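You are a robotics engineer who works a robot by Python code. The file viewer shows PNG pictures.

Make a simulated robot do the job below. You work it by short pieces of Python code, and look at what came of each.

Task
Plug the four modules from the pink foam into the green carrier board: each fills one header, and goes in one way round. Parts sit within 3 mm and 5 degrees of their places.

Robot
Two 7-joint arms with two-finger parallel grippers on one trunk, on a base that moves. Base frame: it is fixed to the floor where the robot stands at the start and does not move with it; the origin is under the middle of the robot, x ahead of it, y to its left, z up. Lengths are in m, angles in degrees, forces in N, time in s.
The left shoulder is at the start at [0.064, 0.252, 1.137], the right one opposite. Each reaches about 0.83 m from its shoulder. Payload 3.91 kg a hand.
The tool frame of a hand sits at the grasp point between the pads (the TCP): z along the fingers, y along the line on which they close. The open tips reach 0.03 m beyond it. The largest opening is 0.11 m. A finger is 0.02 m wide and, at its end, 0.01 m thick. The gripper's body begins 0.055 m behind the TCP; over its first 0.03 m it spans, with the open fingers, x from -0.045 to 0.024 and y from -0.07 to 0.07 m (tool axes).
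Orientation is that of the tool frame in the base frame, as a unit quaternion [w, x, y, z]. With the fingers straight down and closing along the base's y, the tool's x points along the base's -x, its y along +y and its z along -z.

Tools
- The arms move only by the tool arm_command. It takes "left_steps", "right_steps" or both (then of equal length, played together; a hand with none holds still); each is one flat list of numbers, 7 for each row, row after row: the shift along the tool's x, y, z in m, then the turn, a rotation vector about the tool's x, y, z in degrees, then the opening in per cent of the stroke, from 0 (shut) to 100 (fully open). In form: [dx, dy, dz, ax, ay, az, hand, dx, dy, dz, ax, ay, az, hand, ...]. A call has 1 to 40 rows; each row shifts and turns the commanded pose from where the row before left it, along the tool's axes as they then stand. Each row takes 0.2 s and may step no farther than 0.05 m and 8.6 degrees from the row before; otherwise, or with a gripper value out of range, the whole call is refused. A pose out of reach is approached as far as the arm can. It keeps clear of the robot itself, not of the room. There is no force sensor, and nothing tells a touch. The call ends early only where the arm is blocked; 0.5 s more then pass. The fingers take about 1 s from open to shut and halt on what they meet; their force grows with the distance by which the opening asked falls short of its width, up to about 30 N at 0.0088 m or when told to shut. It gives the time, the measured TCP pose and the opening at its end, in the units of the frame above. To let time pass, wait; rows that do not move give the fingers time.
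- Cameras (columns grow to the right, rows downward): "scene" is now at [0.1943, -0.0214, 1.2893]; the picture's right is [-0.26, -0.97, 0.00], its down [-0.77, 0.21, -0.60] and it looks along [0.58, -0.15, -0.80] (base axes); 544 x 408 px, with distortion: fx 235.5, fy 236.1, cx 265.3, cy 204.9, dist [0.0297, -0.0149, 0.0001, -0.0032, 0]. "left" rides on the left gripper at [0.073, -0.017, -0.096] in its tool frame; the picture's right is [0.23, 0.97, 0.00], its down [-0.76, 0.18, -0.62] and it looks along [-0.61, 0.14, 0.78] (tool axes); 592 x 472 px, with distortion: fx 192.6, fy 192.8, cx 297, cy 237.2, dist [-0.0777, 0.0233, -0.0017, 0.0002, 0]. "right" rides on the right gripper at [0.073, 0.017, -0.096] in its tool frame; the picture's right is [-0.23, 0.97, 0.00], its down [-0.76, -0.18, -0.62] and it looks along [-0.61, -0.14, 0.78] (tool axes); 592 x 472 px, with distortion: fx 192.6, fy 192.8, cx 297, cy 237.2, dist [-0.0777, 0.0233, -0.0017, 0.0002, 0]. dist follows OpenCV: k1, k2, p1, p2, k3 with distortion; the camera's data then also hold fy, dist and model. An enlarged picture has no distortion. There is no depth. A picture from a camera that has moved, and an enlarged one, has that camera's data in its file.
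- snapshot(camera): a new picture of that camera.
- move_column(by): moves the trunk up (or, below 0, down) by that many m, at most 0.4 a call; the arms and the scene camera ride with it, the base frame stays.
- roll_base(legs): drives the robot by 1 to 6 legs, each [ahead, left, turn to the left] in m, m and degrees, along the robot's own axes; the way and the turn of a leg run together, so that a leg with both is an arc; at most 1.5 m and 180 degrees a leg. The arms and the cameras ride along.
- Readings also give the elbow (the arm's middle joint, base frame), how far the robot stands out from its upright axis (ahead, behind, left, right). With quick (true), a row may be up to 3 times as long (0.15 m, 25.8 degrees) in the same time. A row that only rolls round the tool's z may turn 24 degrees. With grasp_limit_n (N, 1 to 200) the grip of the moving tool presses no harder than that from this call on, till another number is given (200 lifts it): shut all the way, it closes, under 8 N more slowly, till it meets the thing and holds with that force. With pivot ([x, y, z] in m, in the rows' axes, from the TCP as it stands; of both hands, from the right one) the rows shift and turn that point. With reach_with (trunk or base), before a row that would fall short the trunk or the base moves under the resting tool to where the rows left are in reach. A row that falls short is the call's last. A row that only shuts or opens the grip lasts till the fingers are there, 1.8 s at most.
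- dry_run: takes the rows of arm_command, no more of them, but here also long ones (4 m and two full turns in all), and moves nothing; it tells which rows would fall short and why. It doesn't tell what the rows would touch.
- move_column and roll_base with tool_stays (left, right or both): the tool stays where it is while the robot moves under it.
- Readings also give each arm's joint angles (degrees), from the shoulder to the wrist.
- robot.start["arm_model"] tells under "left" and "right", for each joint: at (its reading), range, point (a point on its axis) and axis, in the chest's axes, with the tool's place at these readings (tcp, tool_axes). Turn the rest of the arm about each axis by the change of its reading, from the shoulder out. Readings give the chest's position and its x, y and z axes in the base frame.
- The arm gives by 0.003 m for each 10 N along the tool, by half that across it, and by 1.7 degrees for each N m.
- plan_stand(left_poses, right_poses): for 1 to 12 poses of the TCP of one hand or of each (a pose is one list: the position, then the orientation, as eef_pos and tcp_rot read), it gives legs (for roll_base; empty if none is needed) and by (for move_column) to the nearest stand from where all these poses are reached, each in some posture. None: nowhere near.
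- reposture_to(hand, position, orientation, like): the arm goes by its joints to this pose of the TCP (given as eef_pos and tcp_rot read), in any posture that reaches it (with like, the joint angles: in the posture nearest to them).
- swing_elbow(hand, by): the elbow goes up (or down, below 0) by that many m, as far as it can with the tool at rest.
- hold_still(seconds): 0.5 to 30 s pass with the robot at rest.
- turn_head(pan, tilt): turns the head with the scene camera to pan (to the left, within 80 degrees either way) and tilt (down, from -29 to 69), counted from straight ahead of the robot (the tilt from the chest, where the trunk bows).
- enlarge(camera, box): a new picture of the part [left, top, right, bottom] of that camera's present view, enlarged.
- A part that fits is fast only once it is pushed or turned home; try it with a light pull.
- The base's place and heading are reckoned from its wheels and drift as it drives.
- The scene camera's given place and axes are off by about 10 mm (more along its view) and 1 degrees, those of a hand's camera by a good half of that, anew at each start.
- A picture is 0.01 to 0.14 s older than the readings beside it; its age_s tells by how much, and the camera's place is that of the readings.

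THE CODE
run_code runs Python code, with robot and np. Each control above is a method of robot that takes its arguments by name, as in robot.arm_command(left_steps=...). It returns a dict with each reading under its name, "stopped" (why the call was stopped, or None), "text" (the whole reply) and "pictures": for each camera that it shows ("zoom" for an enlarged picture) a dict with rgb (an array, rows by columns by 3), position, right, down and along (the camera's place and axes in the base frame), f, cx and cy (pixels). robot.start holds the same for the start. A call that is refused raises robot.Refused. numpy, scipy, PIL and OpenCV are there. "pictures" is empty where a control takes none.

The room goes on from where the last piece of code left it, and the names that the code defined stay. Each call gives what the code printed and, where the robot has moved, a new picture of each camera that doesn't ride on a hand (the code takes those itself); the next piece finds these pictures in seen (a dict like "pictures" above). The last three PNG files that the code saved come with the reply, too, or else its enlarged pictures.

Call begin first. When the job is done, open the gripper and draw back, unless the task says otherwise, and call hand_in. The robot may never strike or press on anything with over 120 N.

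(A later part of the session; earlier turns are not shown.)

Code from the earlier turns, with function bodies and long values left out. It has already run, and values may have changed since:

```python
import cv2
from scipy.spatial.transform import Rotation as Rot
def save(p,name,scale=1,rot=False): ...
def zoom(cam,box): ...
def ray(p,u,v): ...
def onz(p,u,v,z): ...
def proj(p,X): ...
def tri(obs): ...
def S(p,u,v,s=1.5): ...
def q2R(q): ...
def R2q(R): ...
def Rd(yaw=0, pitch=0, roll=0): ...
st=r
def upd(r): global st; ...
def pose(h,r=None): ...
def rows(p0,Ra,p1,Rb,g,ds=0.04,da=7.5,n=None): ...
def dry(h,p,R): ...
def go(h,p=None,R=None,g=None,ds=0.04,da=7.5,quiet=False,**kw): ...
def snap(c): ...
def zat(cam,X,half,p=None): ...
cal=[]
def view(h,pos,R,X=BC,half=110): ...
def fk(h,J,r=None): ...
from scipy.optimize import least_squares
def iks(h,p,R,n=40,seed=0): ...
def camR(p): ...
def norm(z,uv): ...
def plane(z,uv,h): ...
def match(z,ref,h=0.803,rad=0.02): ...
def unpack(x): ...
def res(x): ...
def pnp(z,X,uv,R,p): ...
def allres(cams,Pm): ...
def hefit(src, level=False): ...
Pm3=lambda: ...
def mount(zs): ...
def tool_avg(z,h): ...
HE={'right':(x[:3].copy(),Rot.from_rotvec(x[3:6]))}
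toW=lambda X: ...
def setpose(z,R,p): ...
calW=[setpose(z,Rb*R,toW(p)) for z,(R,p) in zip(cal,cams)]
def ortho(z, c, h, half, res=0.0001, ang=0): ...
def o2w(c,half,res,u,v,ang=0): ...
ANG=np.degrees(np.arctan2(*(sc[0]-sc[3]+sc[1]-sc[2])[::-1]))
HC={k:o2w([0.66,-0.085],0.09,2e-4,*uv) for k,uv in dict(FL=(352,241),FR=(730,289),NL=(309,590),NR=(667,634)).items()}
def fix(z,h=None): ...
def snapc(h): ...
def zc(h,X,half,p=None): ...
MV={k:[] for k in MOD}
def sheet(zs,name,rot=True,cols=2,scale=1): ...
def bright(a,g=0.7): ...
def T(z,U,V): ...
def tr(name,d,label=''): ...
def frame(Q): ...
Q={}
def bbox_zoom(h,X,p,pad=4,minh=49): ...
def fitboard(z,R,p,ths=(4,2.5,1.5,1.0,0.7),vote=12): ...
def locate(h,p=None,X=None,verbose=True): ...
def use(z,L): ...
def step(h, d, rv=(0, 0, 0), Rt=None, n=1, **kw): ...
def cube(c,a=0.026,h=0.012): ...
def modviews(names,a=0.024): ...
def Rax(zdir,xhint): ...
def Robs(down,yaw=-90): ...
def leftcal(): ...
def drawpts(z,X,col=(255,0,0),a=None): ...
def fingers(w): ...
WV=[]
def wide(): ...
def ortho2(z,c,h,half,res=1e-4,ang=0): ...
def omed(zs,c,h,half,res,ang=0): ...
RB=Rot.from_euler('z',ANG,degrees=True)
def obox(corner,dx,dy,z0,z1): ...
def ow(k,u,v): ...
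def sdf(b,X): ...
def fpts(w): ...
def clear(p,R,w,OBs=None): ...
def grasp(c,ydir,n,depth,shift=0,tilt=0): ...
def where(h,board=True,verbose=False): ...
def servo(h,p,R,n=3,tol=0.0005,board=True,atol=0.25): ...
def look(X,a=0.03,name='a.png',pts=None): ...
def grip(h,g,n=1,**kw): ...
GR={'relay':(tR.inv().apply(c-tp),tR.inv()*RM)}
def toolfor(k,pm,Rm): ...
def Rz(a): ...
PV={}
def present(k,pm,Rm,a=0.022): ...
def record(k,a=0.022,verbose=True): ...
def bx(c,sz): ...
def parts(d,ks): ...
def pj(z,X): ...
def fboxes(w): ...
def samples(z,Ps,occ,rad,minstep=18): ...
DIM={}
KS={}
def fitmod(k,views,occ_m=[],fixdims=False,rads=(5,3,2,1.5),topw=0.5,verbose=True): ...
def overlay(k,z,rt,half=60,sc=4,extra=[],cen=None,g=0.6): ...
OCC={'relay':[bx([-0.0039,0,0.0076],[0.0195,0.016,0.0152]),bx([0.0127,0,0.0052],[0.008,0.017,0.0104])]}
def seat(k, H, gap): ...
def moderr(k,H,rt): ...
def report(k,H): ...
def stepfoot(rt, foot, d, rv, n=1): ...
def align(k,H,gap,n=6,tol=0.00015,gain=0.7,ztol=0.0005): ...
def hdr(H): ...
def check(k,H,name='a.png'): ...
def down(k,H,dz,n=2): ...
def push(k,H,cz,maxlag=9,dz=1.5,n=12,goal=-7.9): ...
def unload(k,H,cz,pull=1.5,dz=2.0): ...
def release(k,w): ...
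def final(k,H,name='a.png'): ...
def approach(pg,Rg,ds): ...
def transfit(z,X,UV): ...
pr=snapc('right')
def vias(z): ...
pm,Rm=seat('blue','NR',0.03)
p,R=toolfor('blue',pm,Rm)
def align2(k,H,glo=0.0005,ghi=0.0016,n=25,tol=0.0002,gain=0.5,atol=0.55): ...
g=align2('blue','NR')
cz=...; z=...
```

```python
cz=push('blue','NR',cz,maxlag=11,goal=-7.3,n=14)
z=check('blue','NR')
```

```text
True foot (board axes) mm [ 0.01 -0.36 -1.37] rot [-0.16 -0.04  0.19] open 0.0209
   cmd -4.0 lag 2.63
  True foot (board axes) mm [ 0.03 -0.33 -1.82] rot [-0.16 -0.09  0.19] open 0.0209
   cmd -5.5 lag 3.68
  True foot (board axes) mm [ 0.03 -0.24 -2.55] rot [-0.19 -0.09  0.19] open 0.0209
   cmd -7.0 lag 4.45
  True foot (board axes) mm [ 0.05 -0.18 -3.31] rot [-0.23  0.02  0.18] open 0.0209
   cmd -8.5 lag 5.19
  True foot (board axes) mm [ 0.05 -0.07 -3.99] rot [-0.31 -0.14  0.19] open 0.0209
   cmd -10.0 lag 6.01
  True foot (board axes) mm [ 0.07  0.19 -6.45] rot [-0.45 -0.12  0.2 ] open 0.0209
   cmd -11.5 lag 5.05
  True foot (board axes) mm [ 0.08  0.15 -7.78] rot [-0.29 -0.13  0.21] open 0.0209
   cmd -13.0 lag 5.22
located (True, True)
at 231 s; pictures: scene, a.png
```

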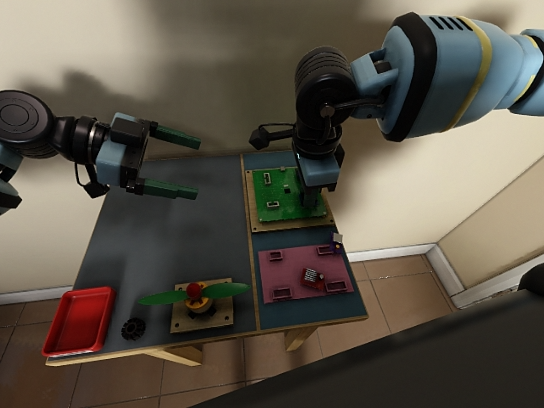

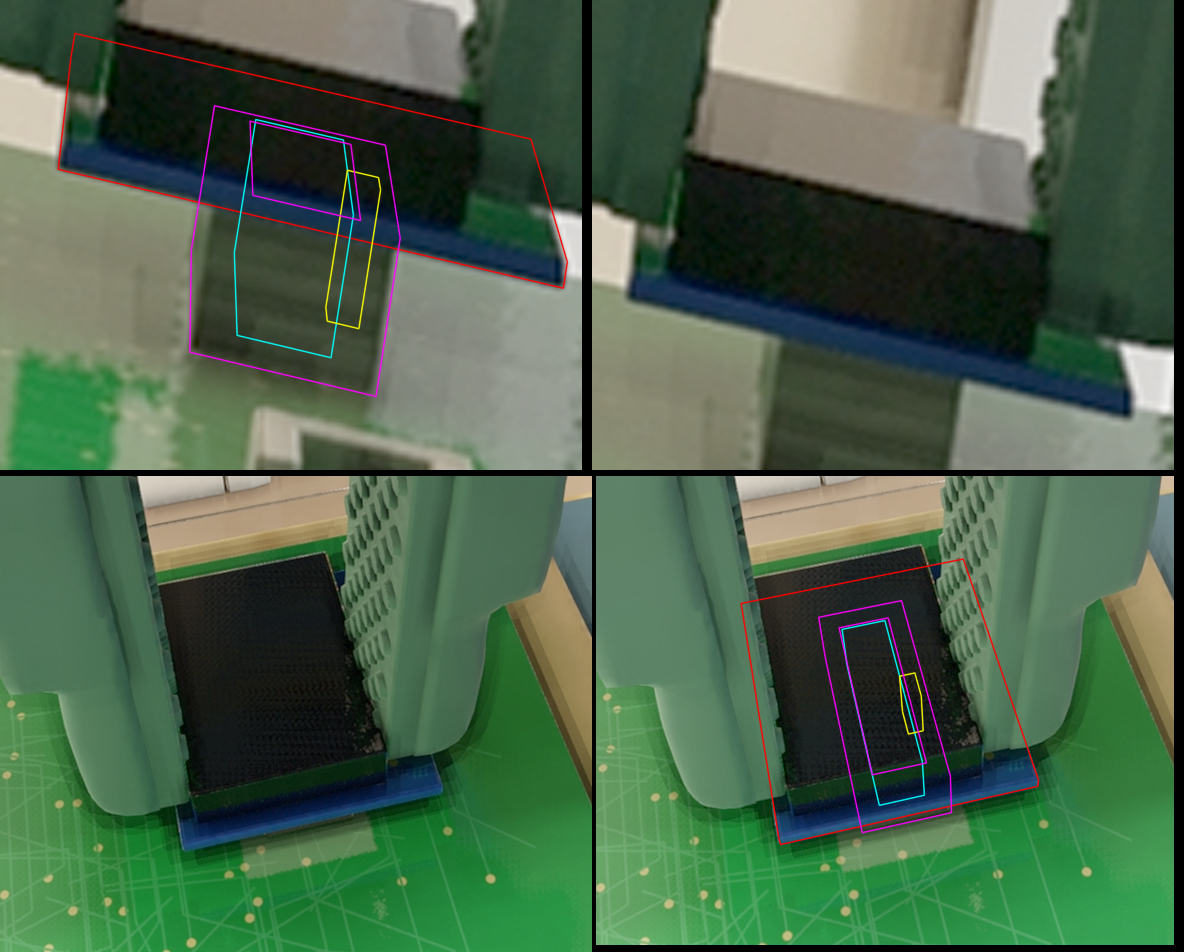

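```python
cz=push('blue','NR',cz,maxlag=9,goal=-8.5,n=3)
cz=unload('blue','NR',cz,pull=2.0)
```

```text
True foot (board axes) mm [ 0.09  0.14 -7.82] rot [-0.22 -0.01  0.22] open 0.0209
   cmd -14.5 lag 6.68
  True foot (board axes) mm [ 0.08  0.13 -7.84] rot [-0.27  0.    0.2 ] open 0.0209
   cmd -16.0 lag 8.16
  True foot (board axes) mm [ 0.09  0.13 -7.86] rot [-0.4   0.01  0.2 ] open 0.0209
   cmd -17.5 lag 9.64
  True foot (board axes) mm [ 0.09  0.13 -7.86] rot [-0.42  0.01  0.2 ] open 0.0209
  True foot (board axes) mm [ 0.08  0.13 -7.88] rot [-0.43  0.02  0.21] open 0.0209
   cmd -15.5 [0.2121, 0.0603, 1.0635]
  True foot (board axes) mm [ 0.08  0.15 -7.87] rot [-0.2   0.07  0.22] open 0.0209
   cmd -13.5 [0.2131, 0.06, 1.0636]
  True foot (board axes) mm [ 0.07  0.13 -7.9 ] rot [-0.21  0.09  0.21] open 0.0209
   cmd -11.5 [0.2132, 0.0598, 1.0636]
  True foot (board axes) mm [ 0.07  0.15 -7.89] rot [-0.23  0.01  0.19] open 0.0209
   cmd -9.5 [0.2136, 0.0596, 1.0636]
  True foot (board axes) mm [ 0.04  0.17 -7.93] rot [-0.2   0.17  0.2 ] open 0.0209
   cmd -7.5 [0.2136, 0.0596, 1.0636]
  True foot (board axes) mm [ 0.05  0.14 -7.86] rot [-0.16  0.23  0.2 ] open 0.0209
   cmd -5.86 [0.2143, 0.0601, 1.0633]
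at 236 s; pictures: scene, 824_zoom.png, 827_zoom.png, 830_zoom.png
```

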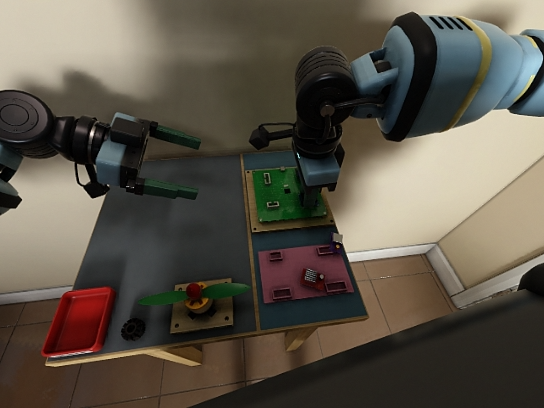

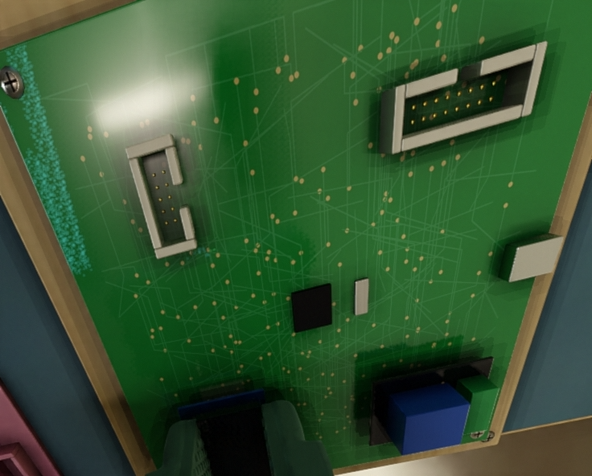

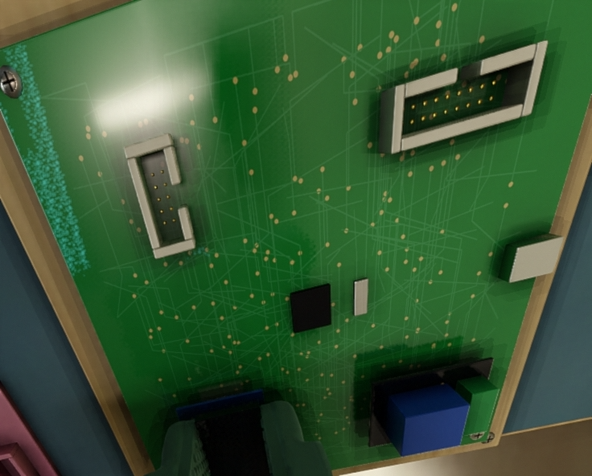

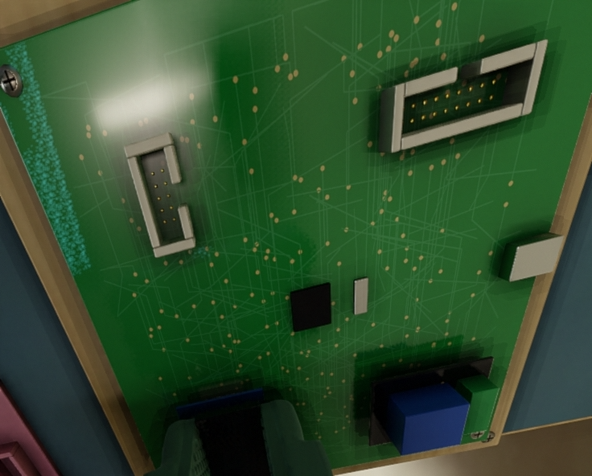

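```python
release('blue',30)
final('blue','NR')
MV['r2']=[d['red'] for d in WV]
sheet([bright(z,0.6) for z in MV['r2']],'b.png',cols=3)
```

```text
opening 0.0327 None
locate right n 161 e 0.047 shift mm [ 0.24  0.19 -0.08] deg [0.03 0.02 0.01]
locate left n 83 e 0.096 shift mm [-0.03  0.33 -0.65] deg [ 0.02 -0.04  0.13]
at 239 s; pictures: scene, a.png, b.png
```

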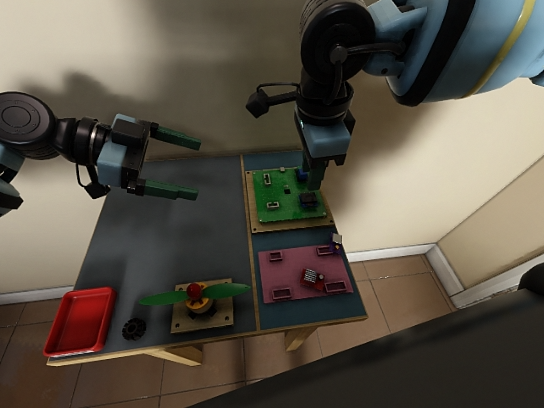

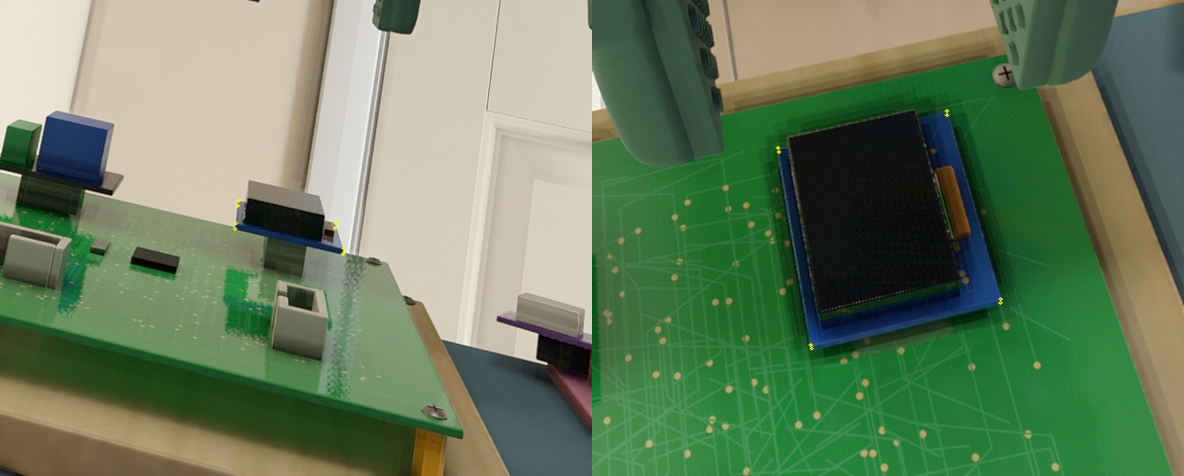

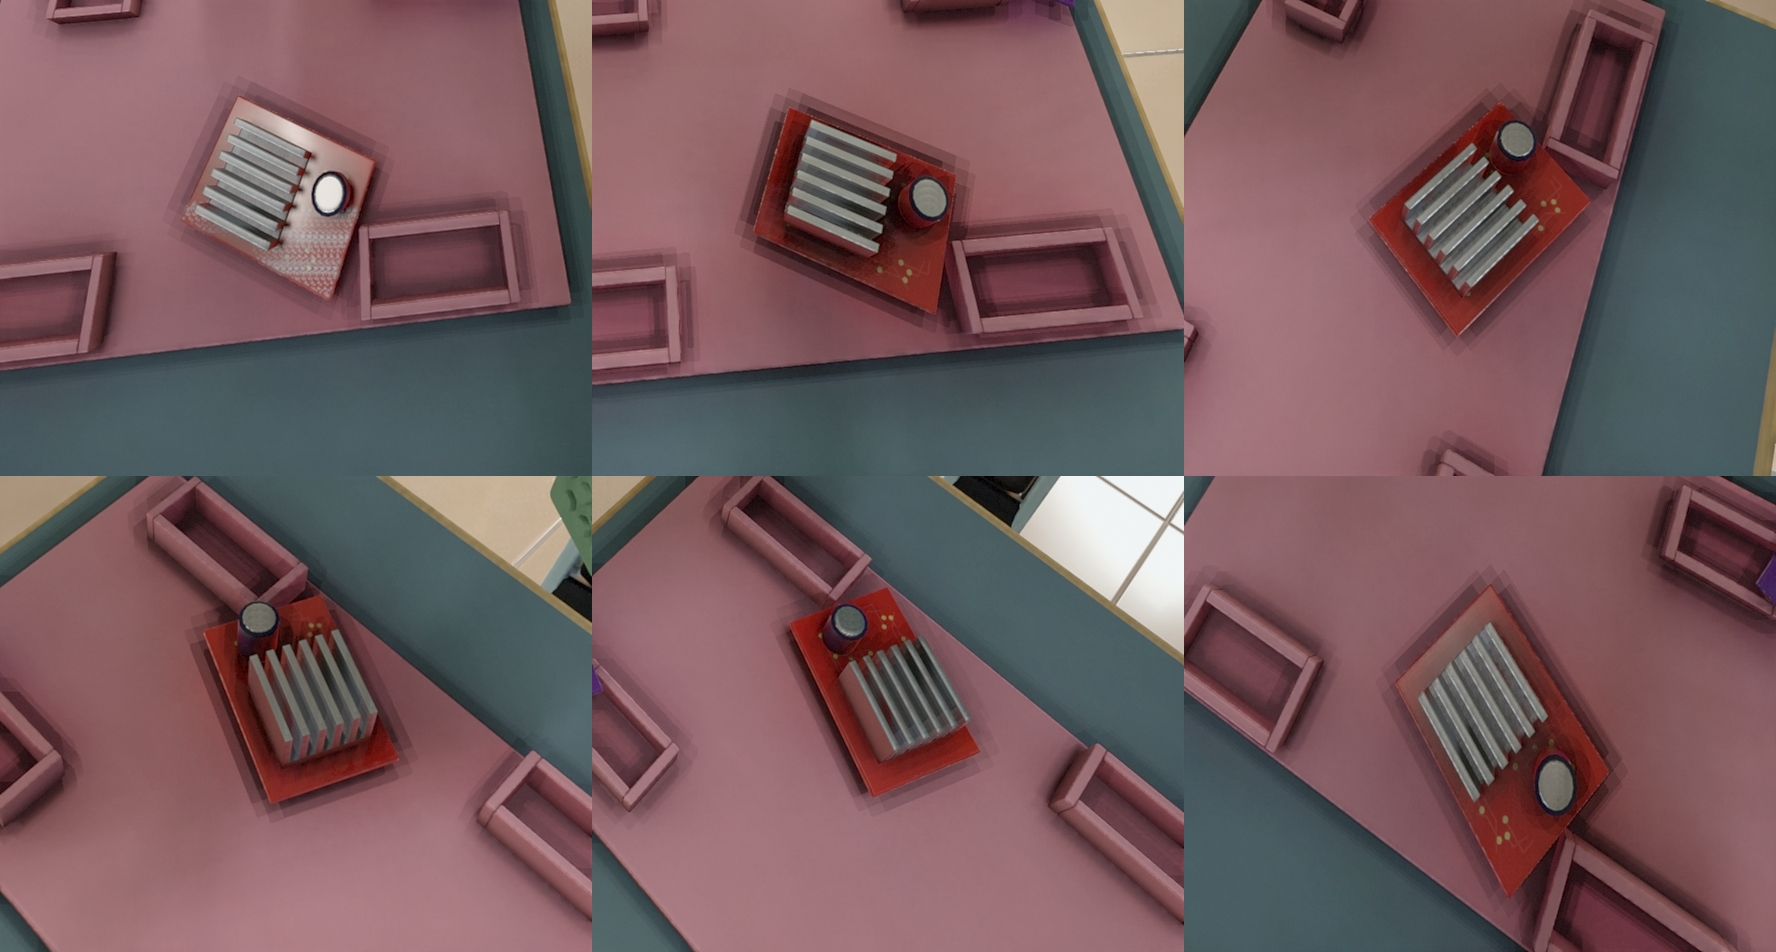

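```python
Q['red']=[tr('r2',{0:(331,298),1:(936,313),2:(1590,200),3:(324,597),5:(1510,895)}),tr('r2',{0:(184,219),1:(755,232),2:(1458,335),3:(397,759),5:(1396,685)}),tr('r2',{0:(238,97),1:(790,108),2:(1370,217),3:(272,801),5:(1491,586)}),tr('r2',{0:(374,160),1:(955,173),2:(1501,104),3:(204,632),5:(1609,772)})]
Q['redtop']=[tr('r2',{0:(270,251),1:(876,253),2:(1538,221),3:(339,631),5:(1474,800)}),tr('r2',{0:(195,212),1:(785,213),2:(1467,292),3:(377,712),5:(1419,698)}),tr('r2',{0:(238,119),1:(812,121),2:(1405,204),3:(285,742),5:(1490,623)}),tr('r2',{0:(306,151),1:(896,155),2:(1470,144),3:(249,657),5:(1547,716)})]
c,a,b,n=frame(Q['red']);frame(Q['redtop'])
nn=np.array([0,0,1.]);a[2]=0;a/=np.linalg.norm(a);bb=np.cross(nn,a);RM=Rot.from_matrix(np.stack([a,bb,nn],1))
print((RM.inv().apply(np.array(Q['redtop'])-c)*1000).round(1));print((RM.inv().apply(np.array(Q['red'])-c)*1000).round(1))
for sg in (1,-1):
    pg,Rg=grasp(c+nn*0.0028+a*0.002,sg*bb,nn,0);print(Rg.as_matrix()[:,0].round(2),clear(pg,Rg,0.027));_=iks('right',pg,Rg,6)
```

```text
r2  [ 0.4568 -0.088   0.812 ] [0.38 0.16 0.15 0.94 0.36]
r2  [ 0.4776 -0.057   0.811 ] [0.16 0.24 0.09 0.17 0.28]
r2  [ 0.4989 -0.0712  0.8118] [0.32 0.11 0.27 0.25 0.13]
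r2  [ 0.4781 -0.1023  0.812 ] [0.04 0.39 0.44 0.04 0.3 ]
r2  [ 0.4681 -0.0779  0.8237] [0.41 0.19 0.09 0.42 0.24]
r2  [ 0.4783 -0.0627  0.8236] [0.28 0.32 0.76 0.5  0.41]
r2  [ 0.493  -0.0731  0.8238] [0.31 0.22 0.15 0.09 0.03]
r2  [ 0.4832 -0.0879  0.8242] [0.16 0.01 0.37 0.25 0.05]
 c [ 0.4779 -0.0796  0.8117] a [20.8 31.1 -0.6] 37.4 b [ 21.3 -14.3   0.4] 25.7 n [-0.005  0.022  1.   ] tilt 1.3 yaw a 56.2 yaw b -33.8
 c [ 0.4806 -0.0754  0.8238] a [10.  15.  -0.2] 18.0 b [ 14.9 -10.2   0.4] 18.1 n [-0.009  0.022  1.   ] tilt 1.4 yaw a 56.2 yaw b -34.4
[[-4.   9.1 12. ]
 [14.3  9.1 11.9]
 [13.9 -8.9 12.1]
 [-3.9 -9.  12.5]]
[[-18.7  12.8   0.3]
 [ 18.7  12.8  -0.7]
 [ 18.7 -12.8   0.1]
 [-18.7 -12.8   0.3]]
[-0.56 -0.83 -0.  ] {}
[0.56 0.83 0.  ] {}
[127.  40. -99. 140. -93.  83.  44.] margin 4.0 elbow [ 0.5  -0.38  1.07]
[-42. 142.  70. 140. -90.  74.  44.] margin 4.0 elbow [ 0.5  -0.37  1.12]
at 239 s; pictures: none, as the robot has not moved
```

```python
pg,Rg=grasp(c+nn*0.003+a*0.003,-bb,nn,0)
go('right',pg+[0.03,0,0.08],Rg,g=25)
print(dry('right',pg,Rg))
approach(pg,Rg,[0.04,0.015,0.0])
z1,z2=look(c,a=0.024,pts=np.array(Q['redtop']))
```

```text
right at [ 0.5087 -0.0775  0.9221] err mm [-0.8 -0.4 -2.6] rot err [ 0.16 -0.3  -0.24] open 0.028 J [141.4, 40.3, -96.4, 133.9, -76.2, 84.3, 36.0]
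every row is in reach
0.04 False [-1.54 -0.28 -1.02] [-0.19 -0.23  0.15]
board not in view
0.015 False [-1.31  1.56  2.74] [ 0.32 -0.04  0.02]
board not in view
board not in view
0.0 False [-1.04 -0.6  -2.61] [ 0.08  0.27 -0.37]
at 244 s; pictures: scene, a.png
```

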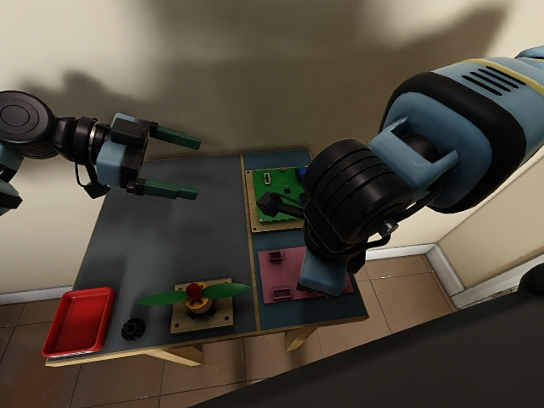

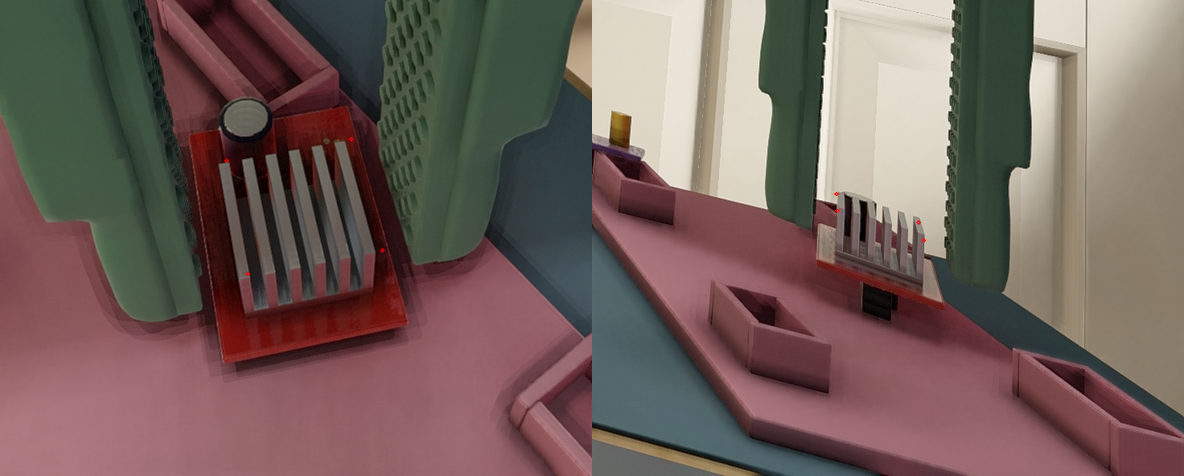

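```python
step('right',[0,0,-0.0013],n=2);upd(robot.hold_still(seconds=0.7))
(tp,tR),ok=where('right',False);print(((pg-tp)*1000).round(2))
grip('right',19);grip('right',14);grip('right',0)
z1,z2=look(c,a=0.024,pts=np.array(Q['redtop']))
tp,tR=z1['tool'];t_=tR.inv().apply(c-tp);t_[1]=0;GR['red']=(t_,tR.inv()*RM);print(t_)
if 0.016<st['right_opening']<0.02:
    step('right',[0,0,0.02],n=4);step('right',[0.02,0,0.06],n=3);print(st['right_opening'])
```

```text
[-0.85 -1.1  -1.75]
opening 0.021 None
opening 0.0176 None
opening 0.0169 None
[-0.0044392   0.          0.03474495]
0.0169
at 249 s; pictures: scene, a.png
```

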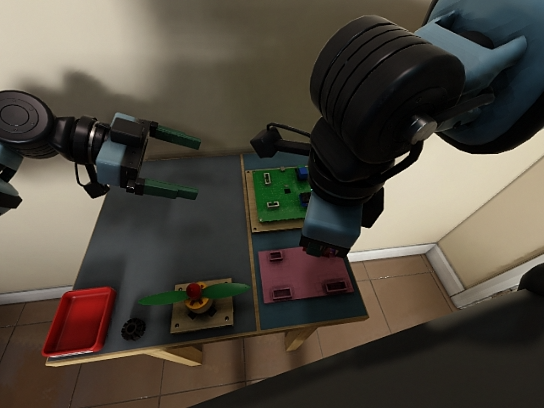

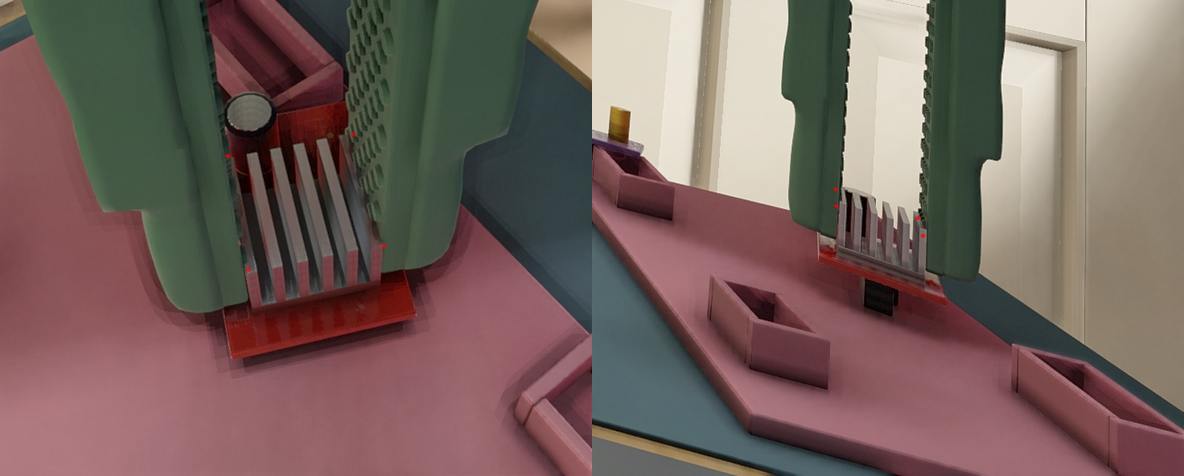

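```python
for yaw in (45,0,90,180):
    present('red',[0.66,-0.075,0.89],Rz(ANG+yaw))
print(st['right_joint angles'],st['right_opening'])
sheet([bright(z,0.6) for z in PV['red']],'a.png')
```

```text
locate right n 118 e 0.045 shift mm [-0.27 -0.16 -0.33] deg [ 0.08 -0.01 -0.04]
locate left n 76 e 0.103 shift mm [-0.35  0.6  -0.39] deg [0.02 0.04 0.07]
locate right n 126 e 0.047 shift mm [-0.73 -0.21  0.35] deg [ 0.12 -0.07 -0.04]
locate left n 78 e 0.11 shift mm [-0.37  0.63 -0.52] deg [-0.05  0.04  0.12]
locate right n 99 e 0.048 shift mm [-0.2  -0.62 -0.25] deg [-0.06 -0.05  0.03]
locate left n 70 e 0.09 shift mm [-0.43  0.53 -0.48] deg [-0.04  0.03  0.13]
locate right n 114 e 0.041 shift mm [ 0.52 -0.19  0.1 ] deg [-0.07 -0.07 -0.02]
locate left n 77 e 0.11 shift mm [-0.41  0.64 -0.38] deg [0.06 0.03 0.12]
[131.9, 33.5, -91.2, 102.6, -81.5, 91.7, -102.5] 0.0169
at 262 s; pictures: scene, a.png
```

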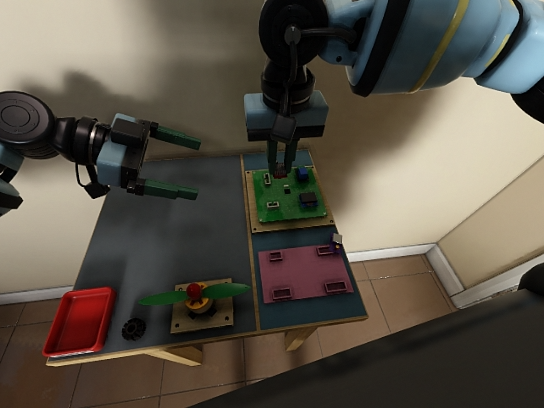

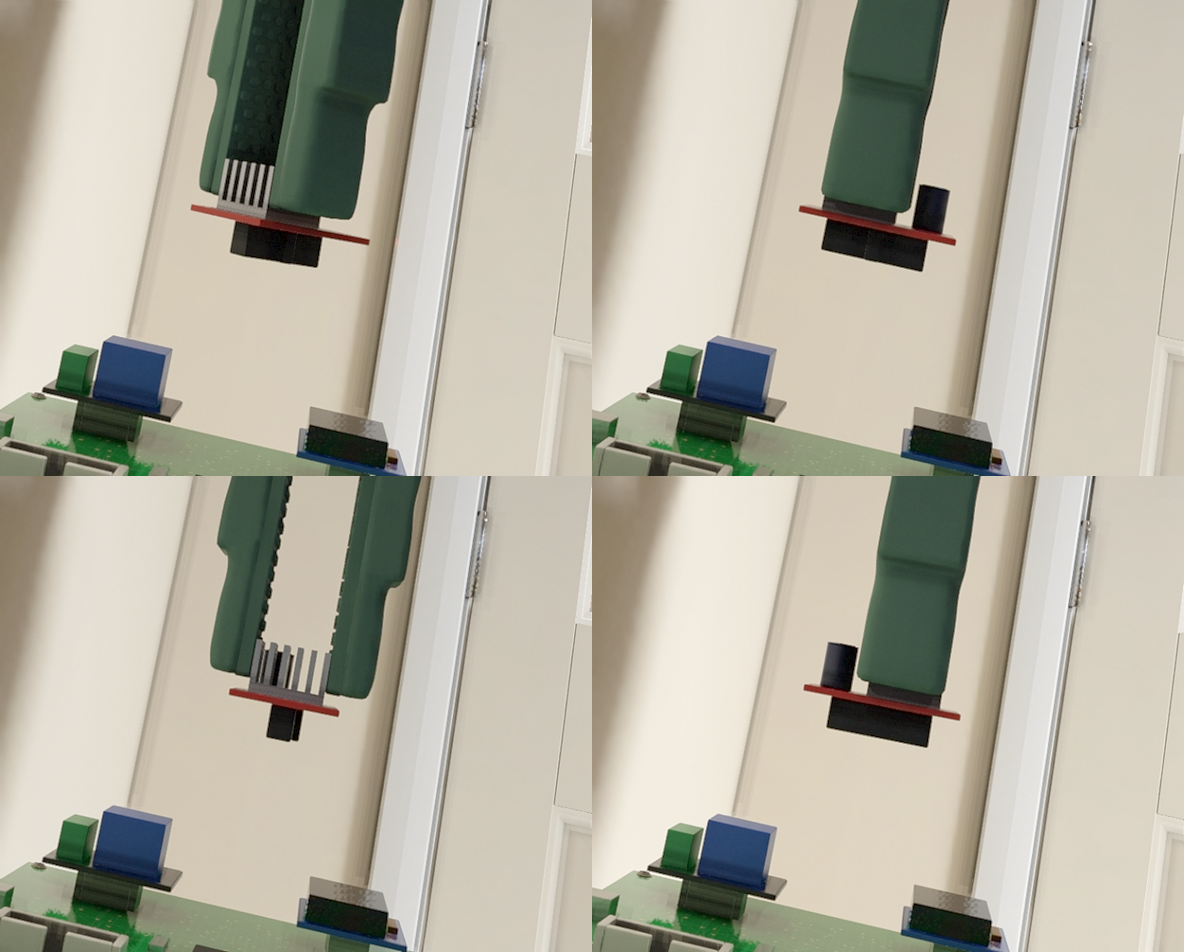

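```python
DIM['red']=np.array([37.95,25.95,1.45,25.3,5.65,8.02,0,0,3.5,1.95])/1000;KS['red']=1
OCC['red']=[bx([0.005,0,0.006],[0.019,0.019,0.0125]),bx([-0.0125,-0.003,0.0055],[0.009,0.010,0.012])]
fitmod('red',PV['red'],OCC['red'],fixdims=True,rads=(7,5,4,3),topw=0)
d0=DIM['red'].copy();g0=GR['red'];fitmod('red',PV['red'],OCC['red'],rads=(4,3,2,1.5));DIM['red']=d0
fitmod('red',PV['red'],OCC['red'],fixdims=True,rads=(2,1.5))
print(GR['red'][0]*1000,GR['red'][1].as_matrix().round(3))
sheet([overlay('red',z,z['rt'],45,5) for z in PV['red']],'a.png');z=PV['red'][1];save(overlay('red',z['top'],z['rt'],180,2),'b.png',rot=True)
```

```text
shift mm [ 0.89 -0.32 -0.64] deg [-0.49 -0.25  0.76] dims [37.95 25.95  0.36 25.3   5.65  7.72 -0.   -0.    3.5   1.95] res [(154, 0.14), (111, 0.27), (80, 0.27), (135, 0.31)]
shift mm [-0.65  0.13 -0.09] deg [0.   0.02 0.23] dims [39.36 26.42  0.2  25.36  5.65  7.78  0.65 -0.17  2.49  2.03] res [(136, 0.17), (113, 0.3), (64, 0.13), (122, 0.24), (218, 0.05), (196, 0.04), (223, 0.04), (169, 0.1)]
shift mm [ 0.05 -0.02  0.05] deg [ 0.02 -0.09  0.02] dims [ 3.795e+01  2.624e+01  1.200e-01  2.530e+01  5.650e+00  7.880e+00
  0.000e+00 -3.000e-02  3.500e+00  1.950e+00] res [(114, 0.35), (81, 0.43), (71, 0.3), (91, 0.24), (188, 0.09), (210, 0.09), (87, 0.19), (121, 0.16)]
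[-4.15950294  0.21395451 35.43251071] [[ 1.    -0.011 -0.004]
 [-0.011 -1.    -0.003]
 [-0.004  0.003 -1.   ]]
at 262 s; pictures: a.png, b.png
```

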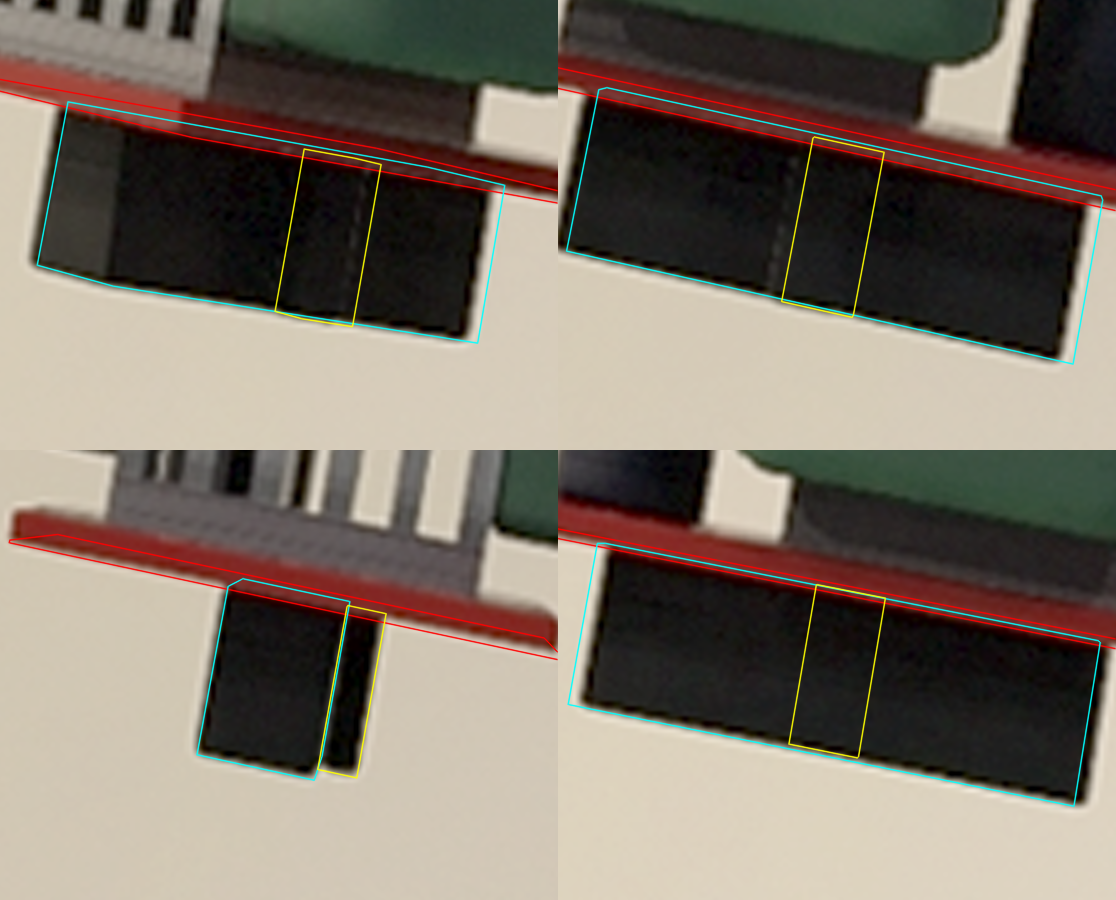

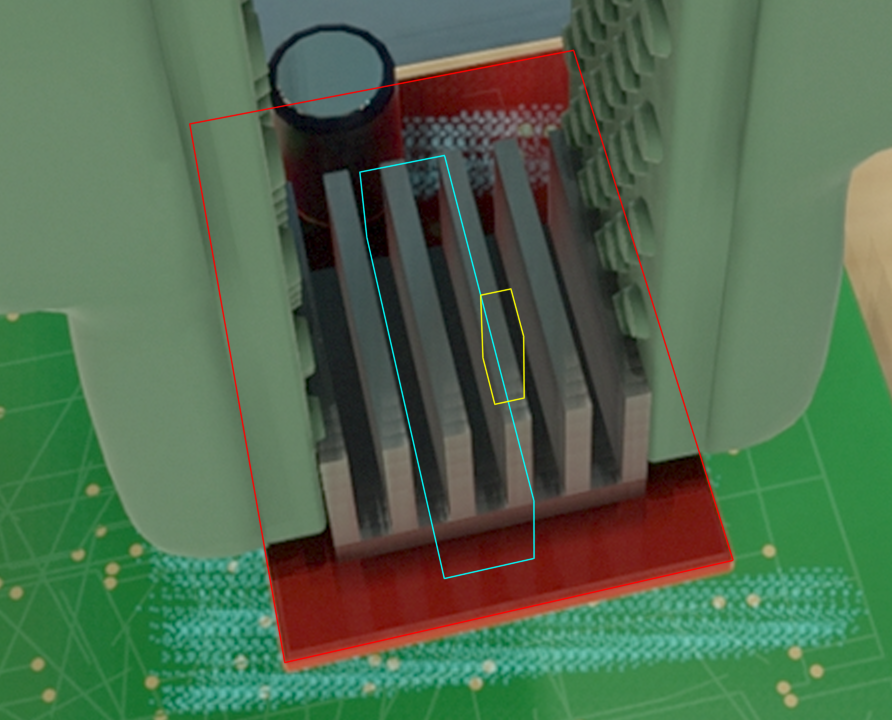

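```python
import inspect
def fitmod(k,views,occ_m=[],fixdims=False,rads=(5,3,2,1.5),topw=0.5,verbose=True,keep=True):
    t0,R0_=GR[k];d0=np.array(DIM[k]);w=st['right_opening']
    mask=np.zeros(10) if fixdims else np.array([1,1,0,1,1,1,1,1,0,1.])
    x=np.zeros(16)
    zs=[(z,z['rt'],1.0) for z in views]+[(z['top'],z['rt'],topw) for z in views if topw>0]
    def world(x,rt):
        R=rt[1]*R0_*Rot.from_rotvec(x[3:6]/20);p=rt[0]+rt[1].apply(t0+R0_.apply(x[:3]/1000))
        return [p+R.apply(P) for P in parts(d0+mask*x[6:]/1000,KS[k])],p,R
    for rad in rads:
        Sm=[]
        for z,rt,wt in zs:
            Ps,p,R=world(x,rt)
            Sm.append(samples(z,Ps,[rt[0]+rt[1].apply(f) for f in fboxes(w)]+[p+R.apply(o) for o in occ_m],rad))
        def f(x,split=False):
            out=[]
            for (z,rt,wt),S_ in zip(zs,Sm):
                U=np.array([pj(z,P) for P in world(x,rt)[0]]);i,e0,e1=S_[:,:3].astype(int).T
                q=U[i,e0]*(1-S_[:,3:4])+U[i,e1]*S_[:,3:4]
                out.append(((q-S_[:,4:6])*S_[:,6:8]).sum(1)*wt)
            if split: return out
            return np.concatenate(out+[x[6:]*0.1,x[:6]*0.02])
        x=least_squares(f,x,loss='soft_l1',f_scale=0.3).x
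    if keep: GR[k]=(t0+R0_.apply(x[:3]/1000),R0_*Rot.from_rotvec(x[3:6]/20));DIM[k]=d0+mask*x[6:]/1000
    np.set_printoptions(suppress=True)
    if verbose: print('shift mm',x[:3].round(2),'deg',np.degrees(x[3:6]/20).round(2),'dims',(d0*1000+mask*x[6:]).round(2),'res',[(len(r),round(float(np.median(np.abs(r))),2)) for r in f(x,True) if len(r)])
DIM['red']=np.array([37.95,25.95,1.45,25.3,5.65,8.02,0,0,3.5,1.95])/1000
GR['red']=(GR['red'][0]+GR['red'][1].apply([0.00062,0,0.00145]),GR['red'][1])
fitmod('red',PV['red'],OCC['red'],fixdims=True,rads=(2.5,2,1.5),topw=0)
fitmod('red',PV['red'],OCC['red'],fixdims=True,rads=(2.5,2,1.5))
fitmod('red',PV['red'],OCC['red'],rads=(2,1.5),keep=False)
print(GR['red'][0]*1000,GR['red'][1].as_matrix().round(3))
sheet([overlay('red',z,z['rt'],45,5) for z in PV['red']],'a.png');z=PV['red'][1];save(overlay('red',z['top'],z['rt'],180,2),'b.png',rot=True)
```

```text
shift mm [-0.03 -0.13 -0.02] deg [ 0.12 -0.03 -0.22] dims [37.95 25.95  1.45 25.3   5.65  8.02  0.    0.    3.5   1.95] res [(181, 0.21), (134, 0.29), (121, 0.23), (160, 0.29)]
shift mm [0.06 0.02 0.  ] deg [0.   0.06 0.12] dims [37.95 25.95  1.45 25.3   5.65  8.02  0.    0.    3.5   1.95] res [(181, 0.16), (136, 0.29), (121, 0.35), (161, 0.28), (240, 0.13), (245, 0.07), (222, 0.12), (243, 0.13)]
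shift mm [-0.03  0.   -0.01] deg [ 0.01 -0.06 -0.03] dims [38.02 26.03  1.45 25.37  5.6   8.   -0.04 -0.07  3.5   2.05] res [(183, 0.23), (143, 0.31), (122, 0.24), (162, 0.22), (241, 0.11), (245, 0.08), (233, 0.08), (246, 0.17)]
[-3.51514635  0.30720176 33.99560823] [[ 1.    -0.009 -0.003]
 [-0.009 -1.    -0.001]
 [-0.003  0.001 -1.   ]]
at 262 s; pictures: a.png, b.png
```

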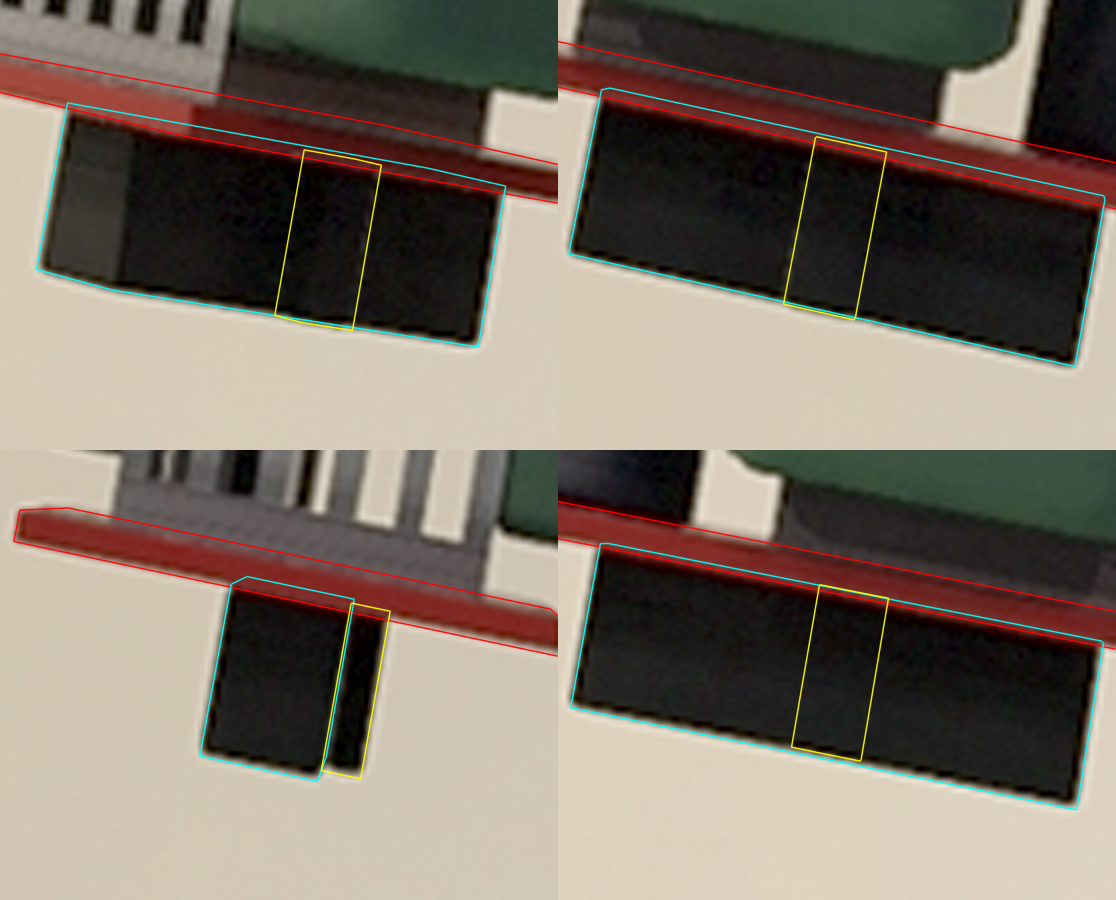

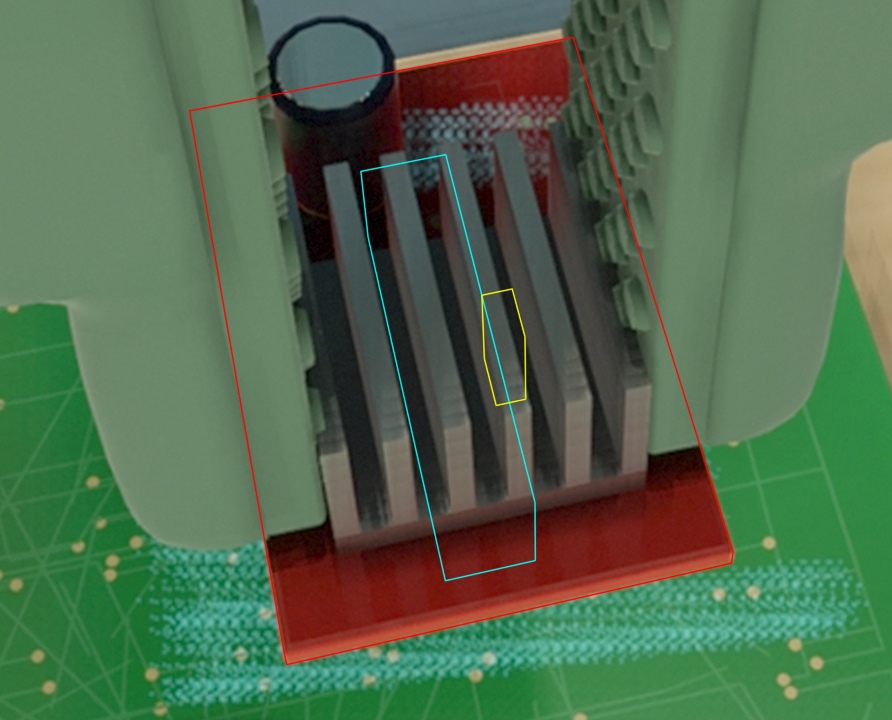

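```python
for U,V in [(606,524),(700,580),(830,660)]:
    X=onz(pr,591-U/1.5,471-V/1.5,0.0);print(X.round(3),RB.inv().apply(X-[*HC['FL'],0]).round(3))
pm,Rm=seat('red','FL',0.0);p,R=toolfor('red',pm,Rm);print(p,'camera, board axes from FL',RB.inv().apply(p+R.apply(HE['right'][0])-[*HC['FL'],0]))
pl=snapc('left');save(pl,'a.png',1.5,rot=True)
z=fix(bbox_zoom('left',cube(pose('right')[0]+pose('right')[1].apply([0.04,0,-0.07]),0.07,0.06),pl,0));tp,tR=pose('right')
save(drawpts(z,tp+tR.apply([[0.067,0.01,-0.09],[0.1,0.01,-0.09],[0.11,0.01,-0.1],[0.12,0.01,-0.11]])),'b.png',1.3,rot=True)
```

```text
[ 0.743 -0.455  0.   ] [ 0.1   -0.379  0.   ]
[ 0.69  -0.706  0.   ] [ 0.086 -0.635  0.   ]
[ 0.649 -0.932  0.   ] [ 0.079 -0.864  0.   ]
[ 0.70526954 -0.06592382  0.87271269] camera, board axes from FL [ 0.07115834 -0.01075065  0.96195626]
at 262 s; pictures: a.png, b.png
```

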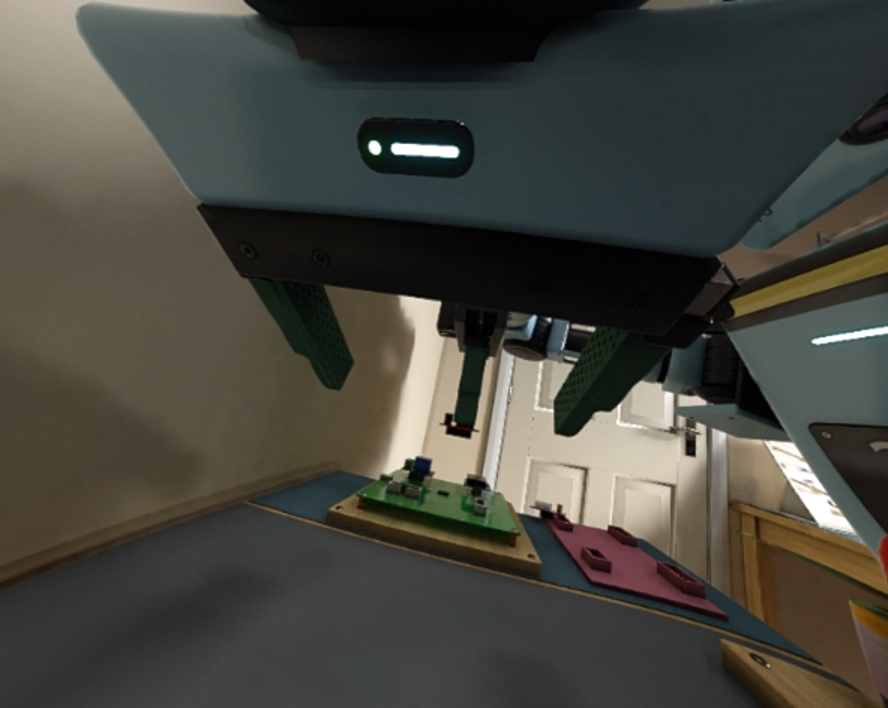

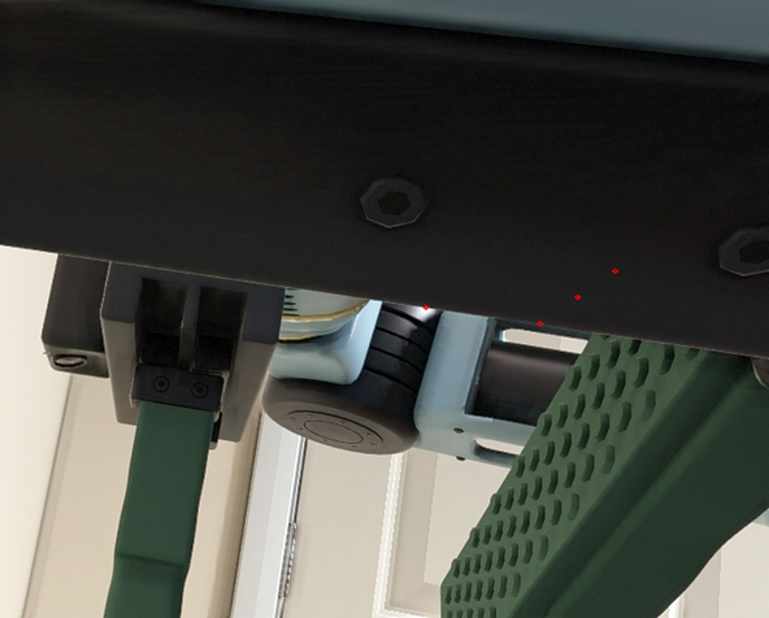

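```python
def ortho_full(p,c,h,half,res,ang):
    n=int(2*half/res);g=(np.arange(n)-(n-1)/2)*res
    a,b=np.meshgrid(-g,-g,indexing='ij');ca,sa=np.cos(np.radians(ang)),np.sin(np.radians(ang))
    X=np.stack([c[0]+a*ca-b*sa,c[1]+a*sa+b*ca,np.full_like(a,h)],-1).reshape(-1,3)
    uv=proj(p,X).reshape(n,n,2).astype(np.float32);return cv2.remap(p['rgb'],uv[...,0],uv[...,1],cv2.INTER_CUBIC)
pr=snapc('right');L=locate('right',pr);pr=use(pr,L)
i=11;pf=use(dict(cal[i]['full']),dict(calW[i],tool=None))
c0=np.r_[HC['FL'],0]+RB.apply([0.1,0,0])
c1=np.r_[HC['FL'],0]+RB.apply([0.1,-0.45,0])
ims=[ortho(calW[i],c0,0.799,0.1,4e-4,ANG),ortho(calW[13],c0,0.799,0.1,4e-4,ANG),ortho_full(pr,c1,0,0.25,1e-3,ANG),ortho_full(pf,c1,0,0.25,1e-3,ANG)]
for a_ in ims: a_[249,:]=[255,0,0]
sheet(ims,'a.png',rot=False)
tp,tR=pr['tool'];ps=snap('scene');z=bbox_zoom('scene',cube(tp+tR.apply([0.07,0.01,-0.11]),0.06,0.05),ps,0);save(z,'b.png')
```

```text
locate right n 115 e 0.039 shift mm [ 0.51 -0.2   0.11] deg [-0.06 -0.07 -0.02]
at 262 s; pictures: a.png, b.png
```

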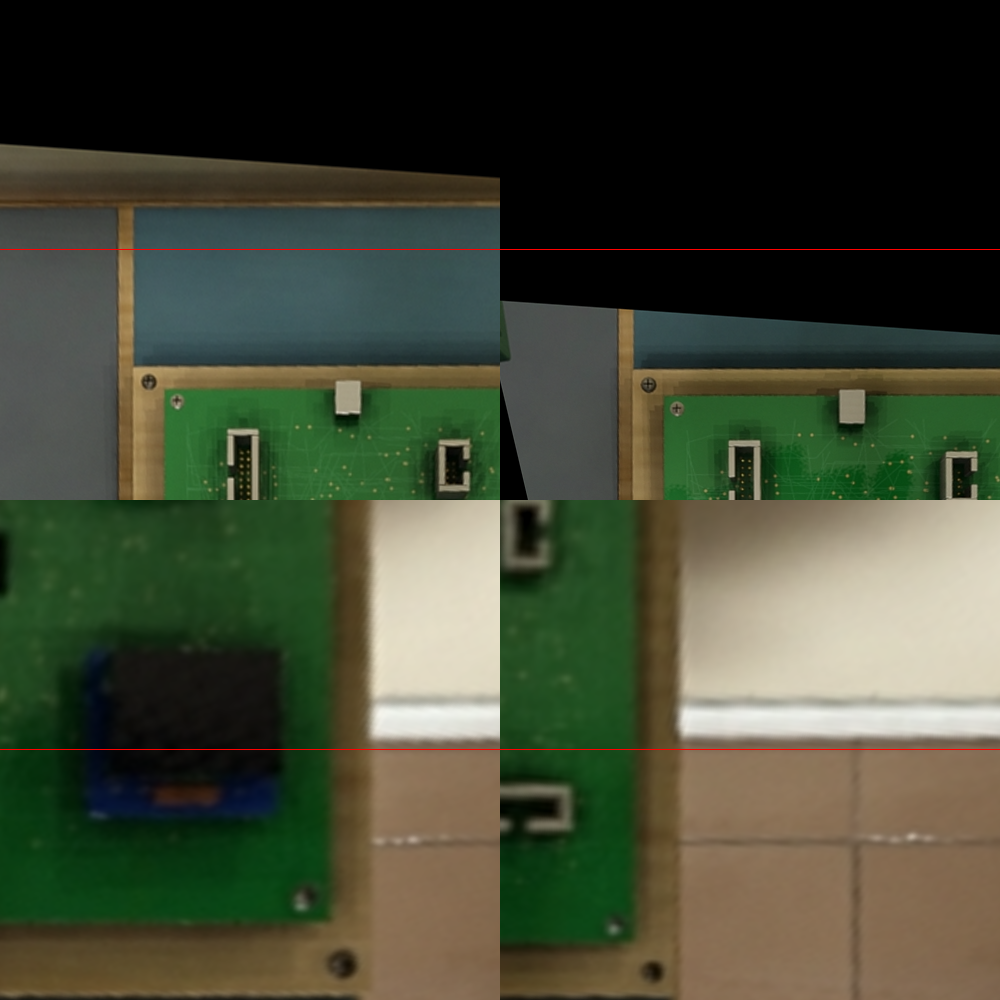

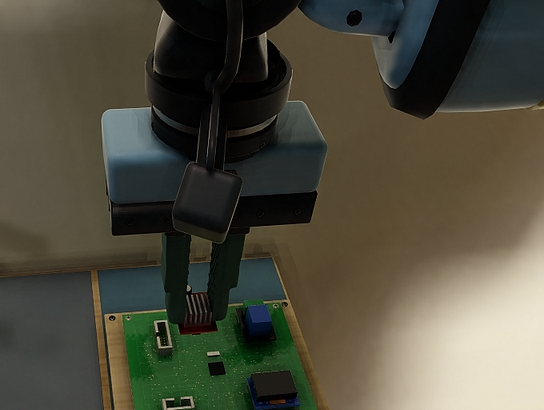

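```python
pm,Rm=seat('red','FL',0.03);p,R=toolfor('red',pm,Rm)
p1=p+RB.apply([-0.045,-0.02,0.0])
go('right',p1+[0,0,0.015],Rd(-100),quiet=True);go('right',p1,R);upd(robot.hold_still(seconds=0.7))
(tp,tR),ok=where('right');pl=snapc('left');LL=locate('left',pl)
z=use(fix(bbox_zoom('left',cube(tp+tR.apply([0.06,0.01,-0.10]),0.06,0.04),pl,0)),LL)
save(drawpts(z,tp+tR.apply([[x,0.017,zz] for x in(0.07,0.08,0.09,0.10,0.11) for zz in(-0.09,-0.11,-0.13)])),'a.png',1.6,rot=True)
```

```text
right at [ 0.6583 -0.0788  0.9029] err mm [0.5 0.  0.2] rot err [-0.07  0.04 -0.11] open 0.0169 J [138.0, 33.2, -102.7, 103.0, -78.3, 83.1, 77.0]
locate left n 71 e 0.11 shift mm [-0.3   0.7  -0.41] deg [0.06 0.03 0.11]
at 269 s; pictures: scene, a.png
```

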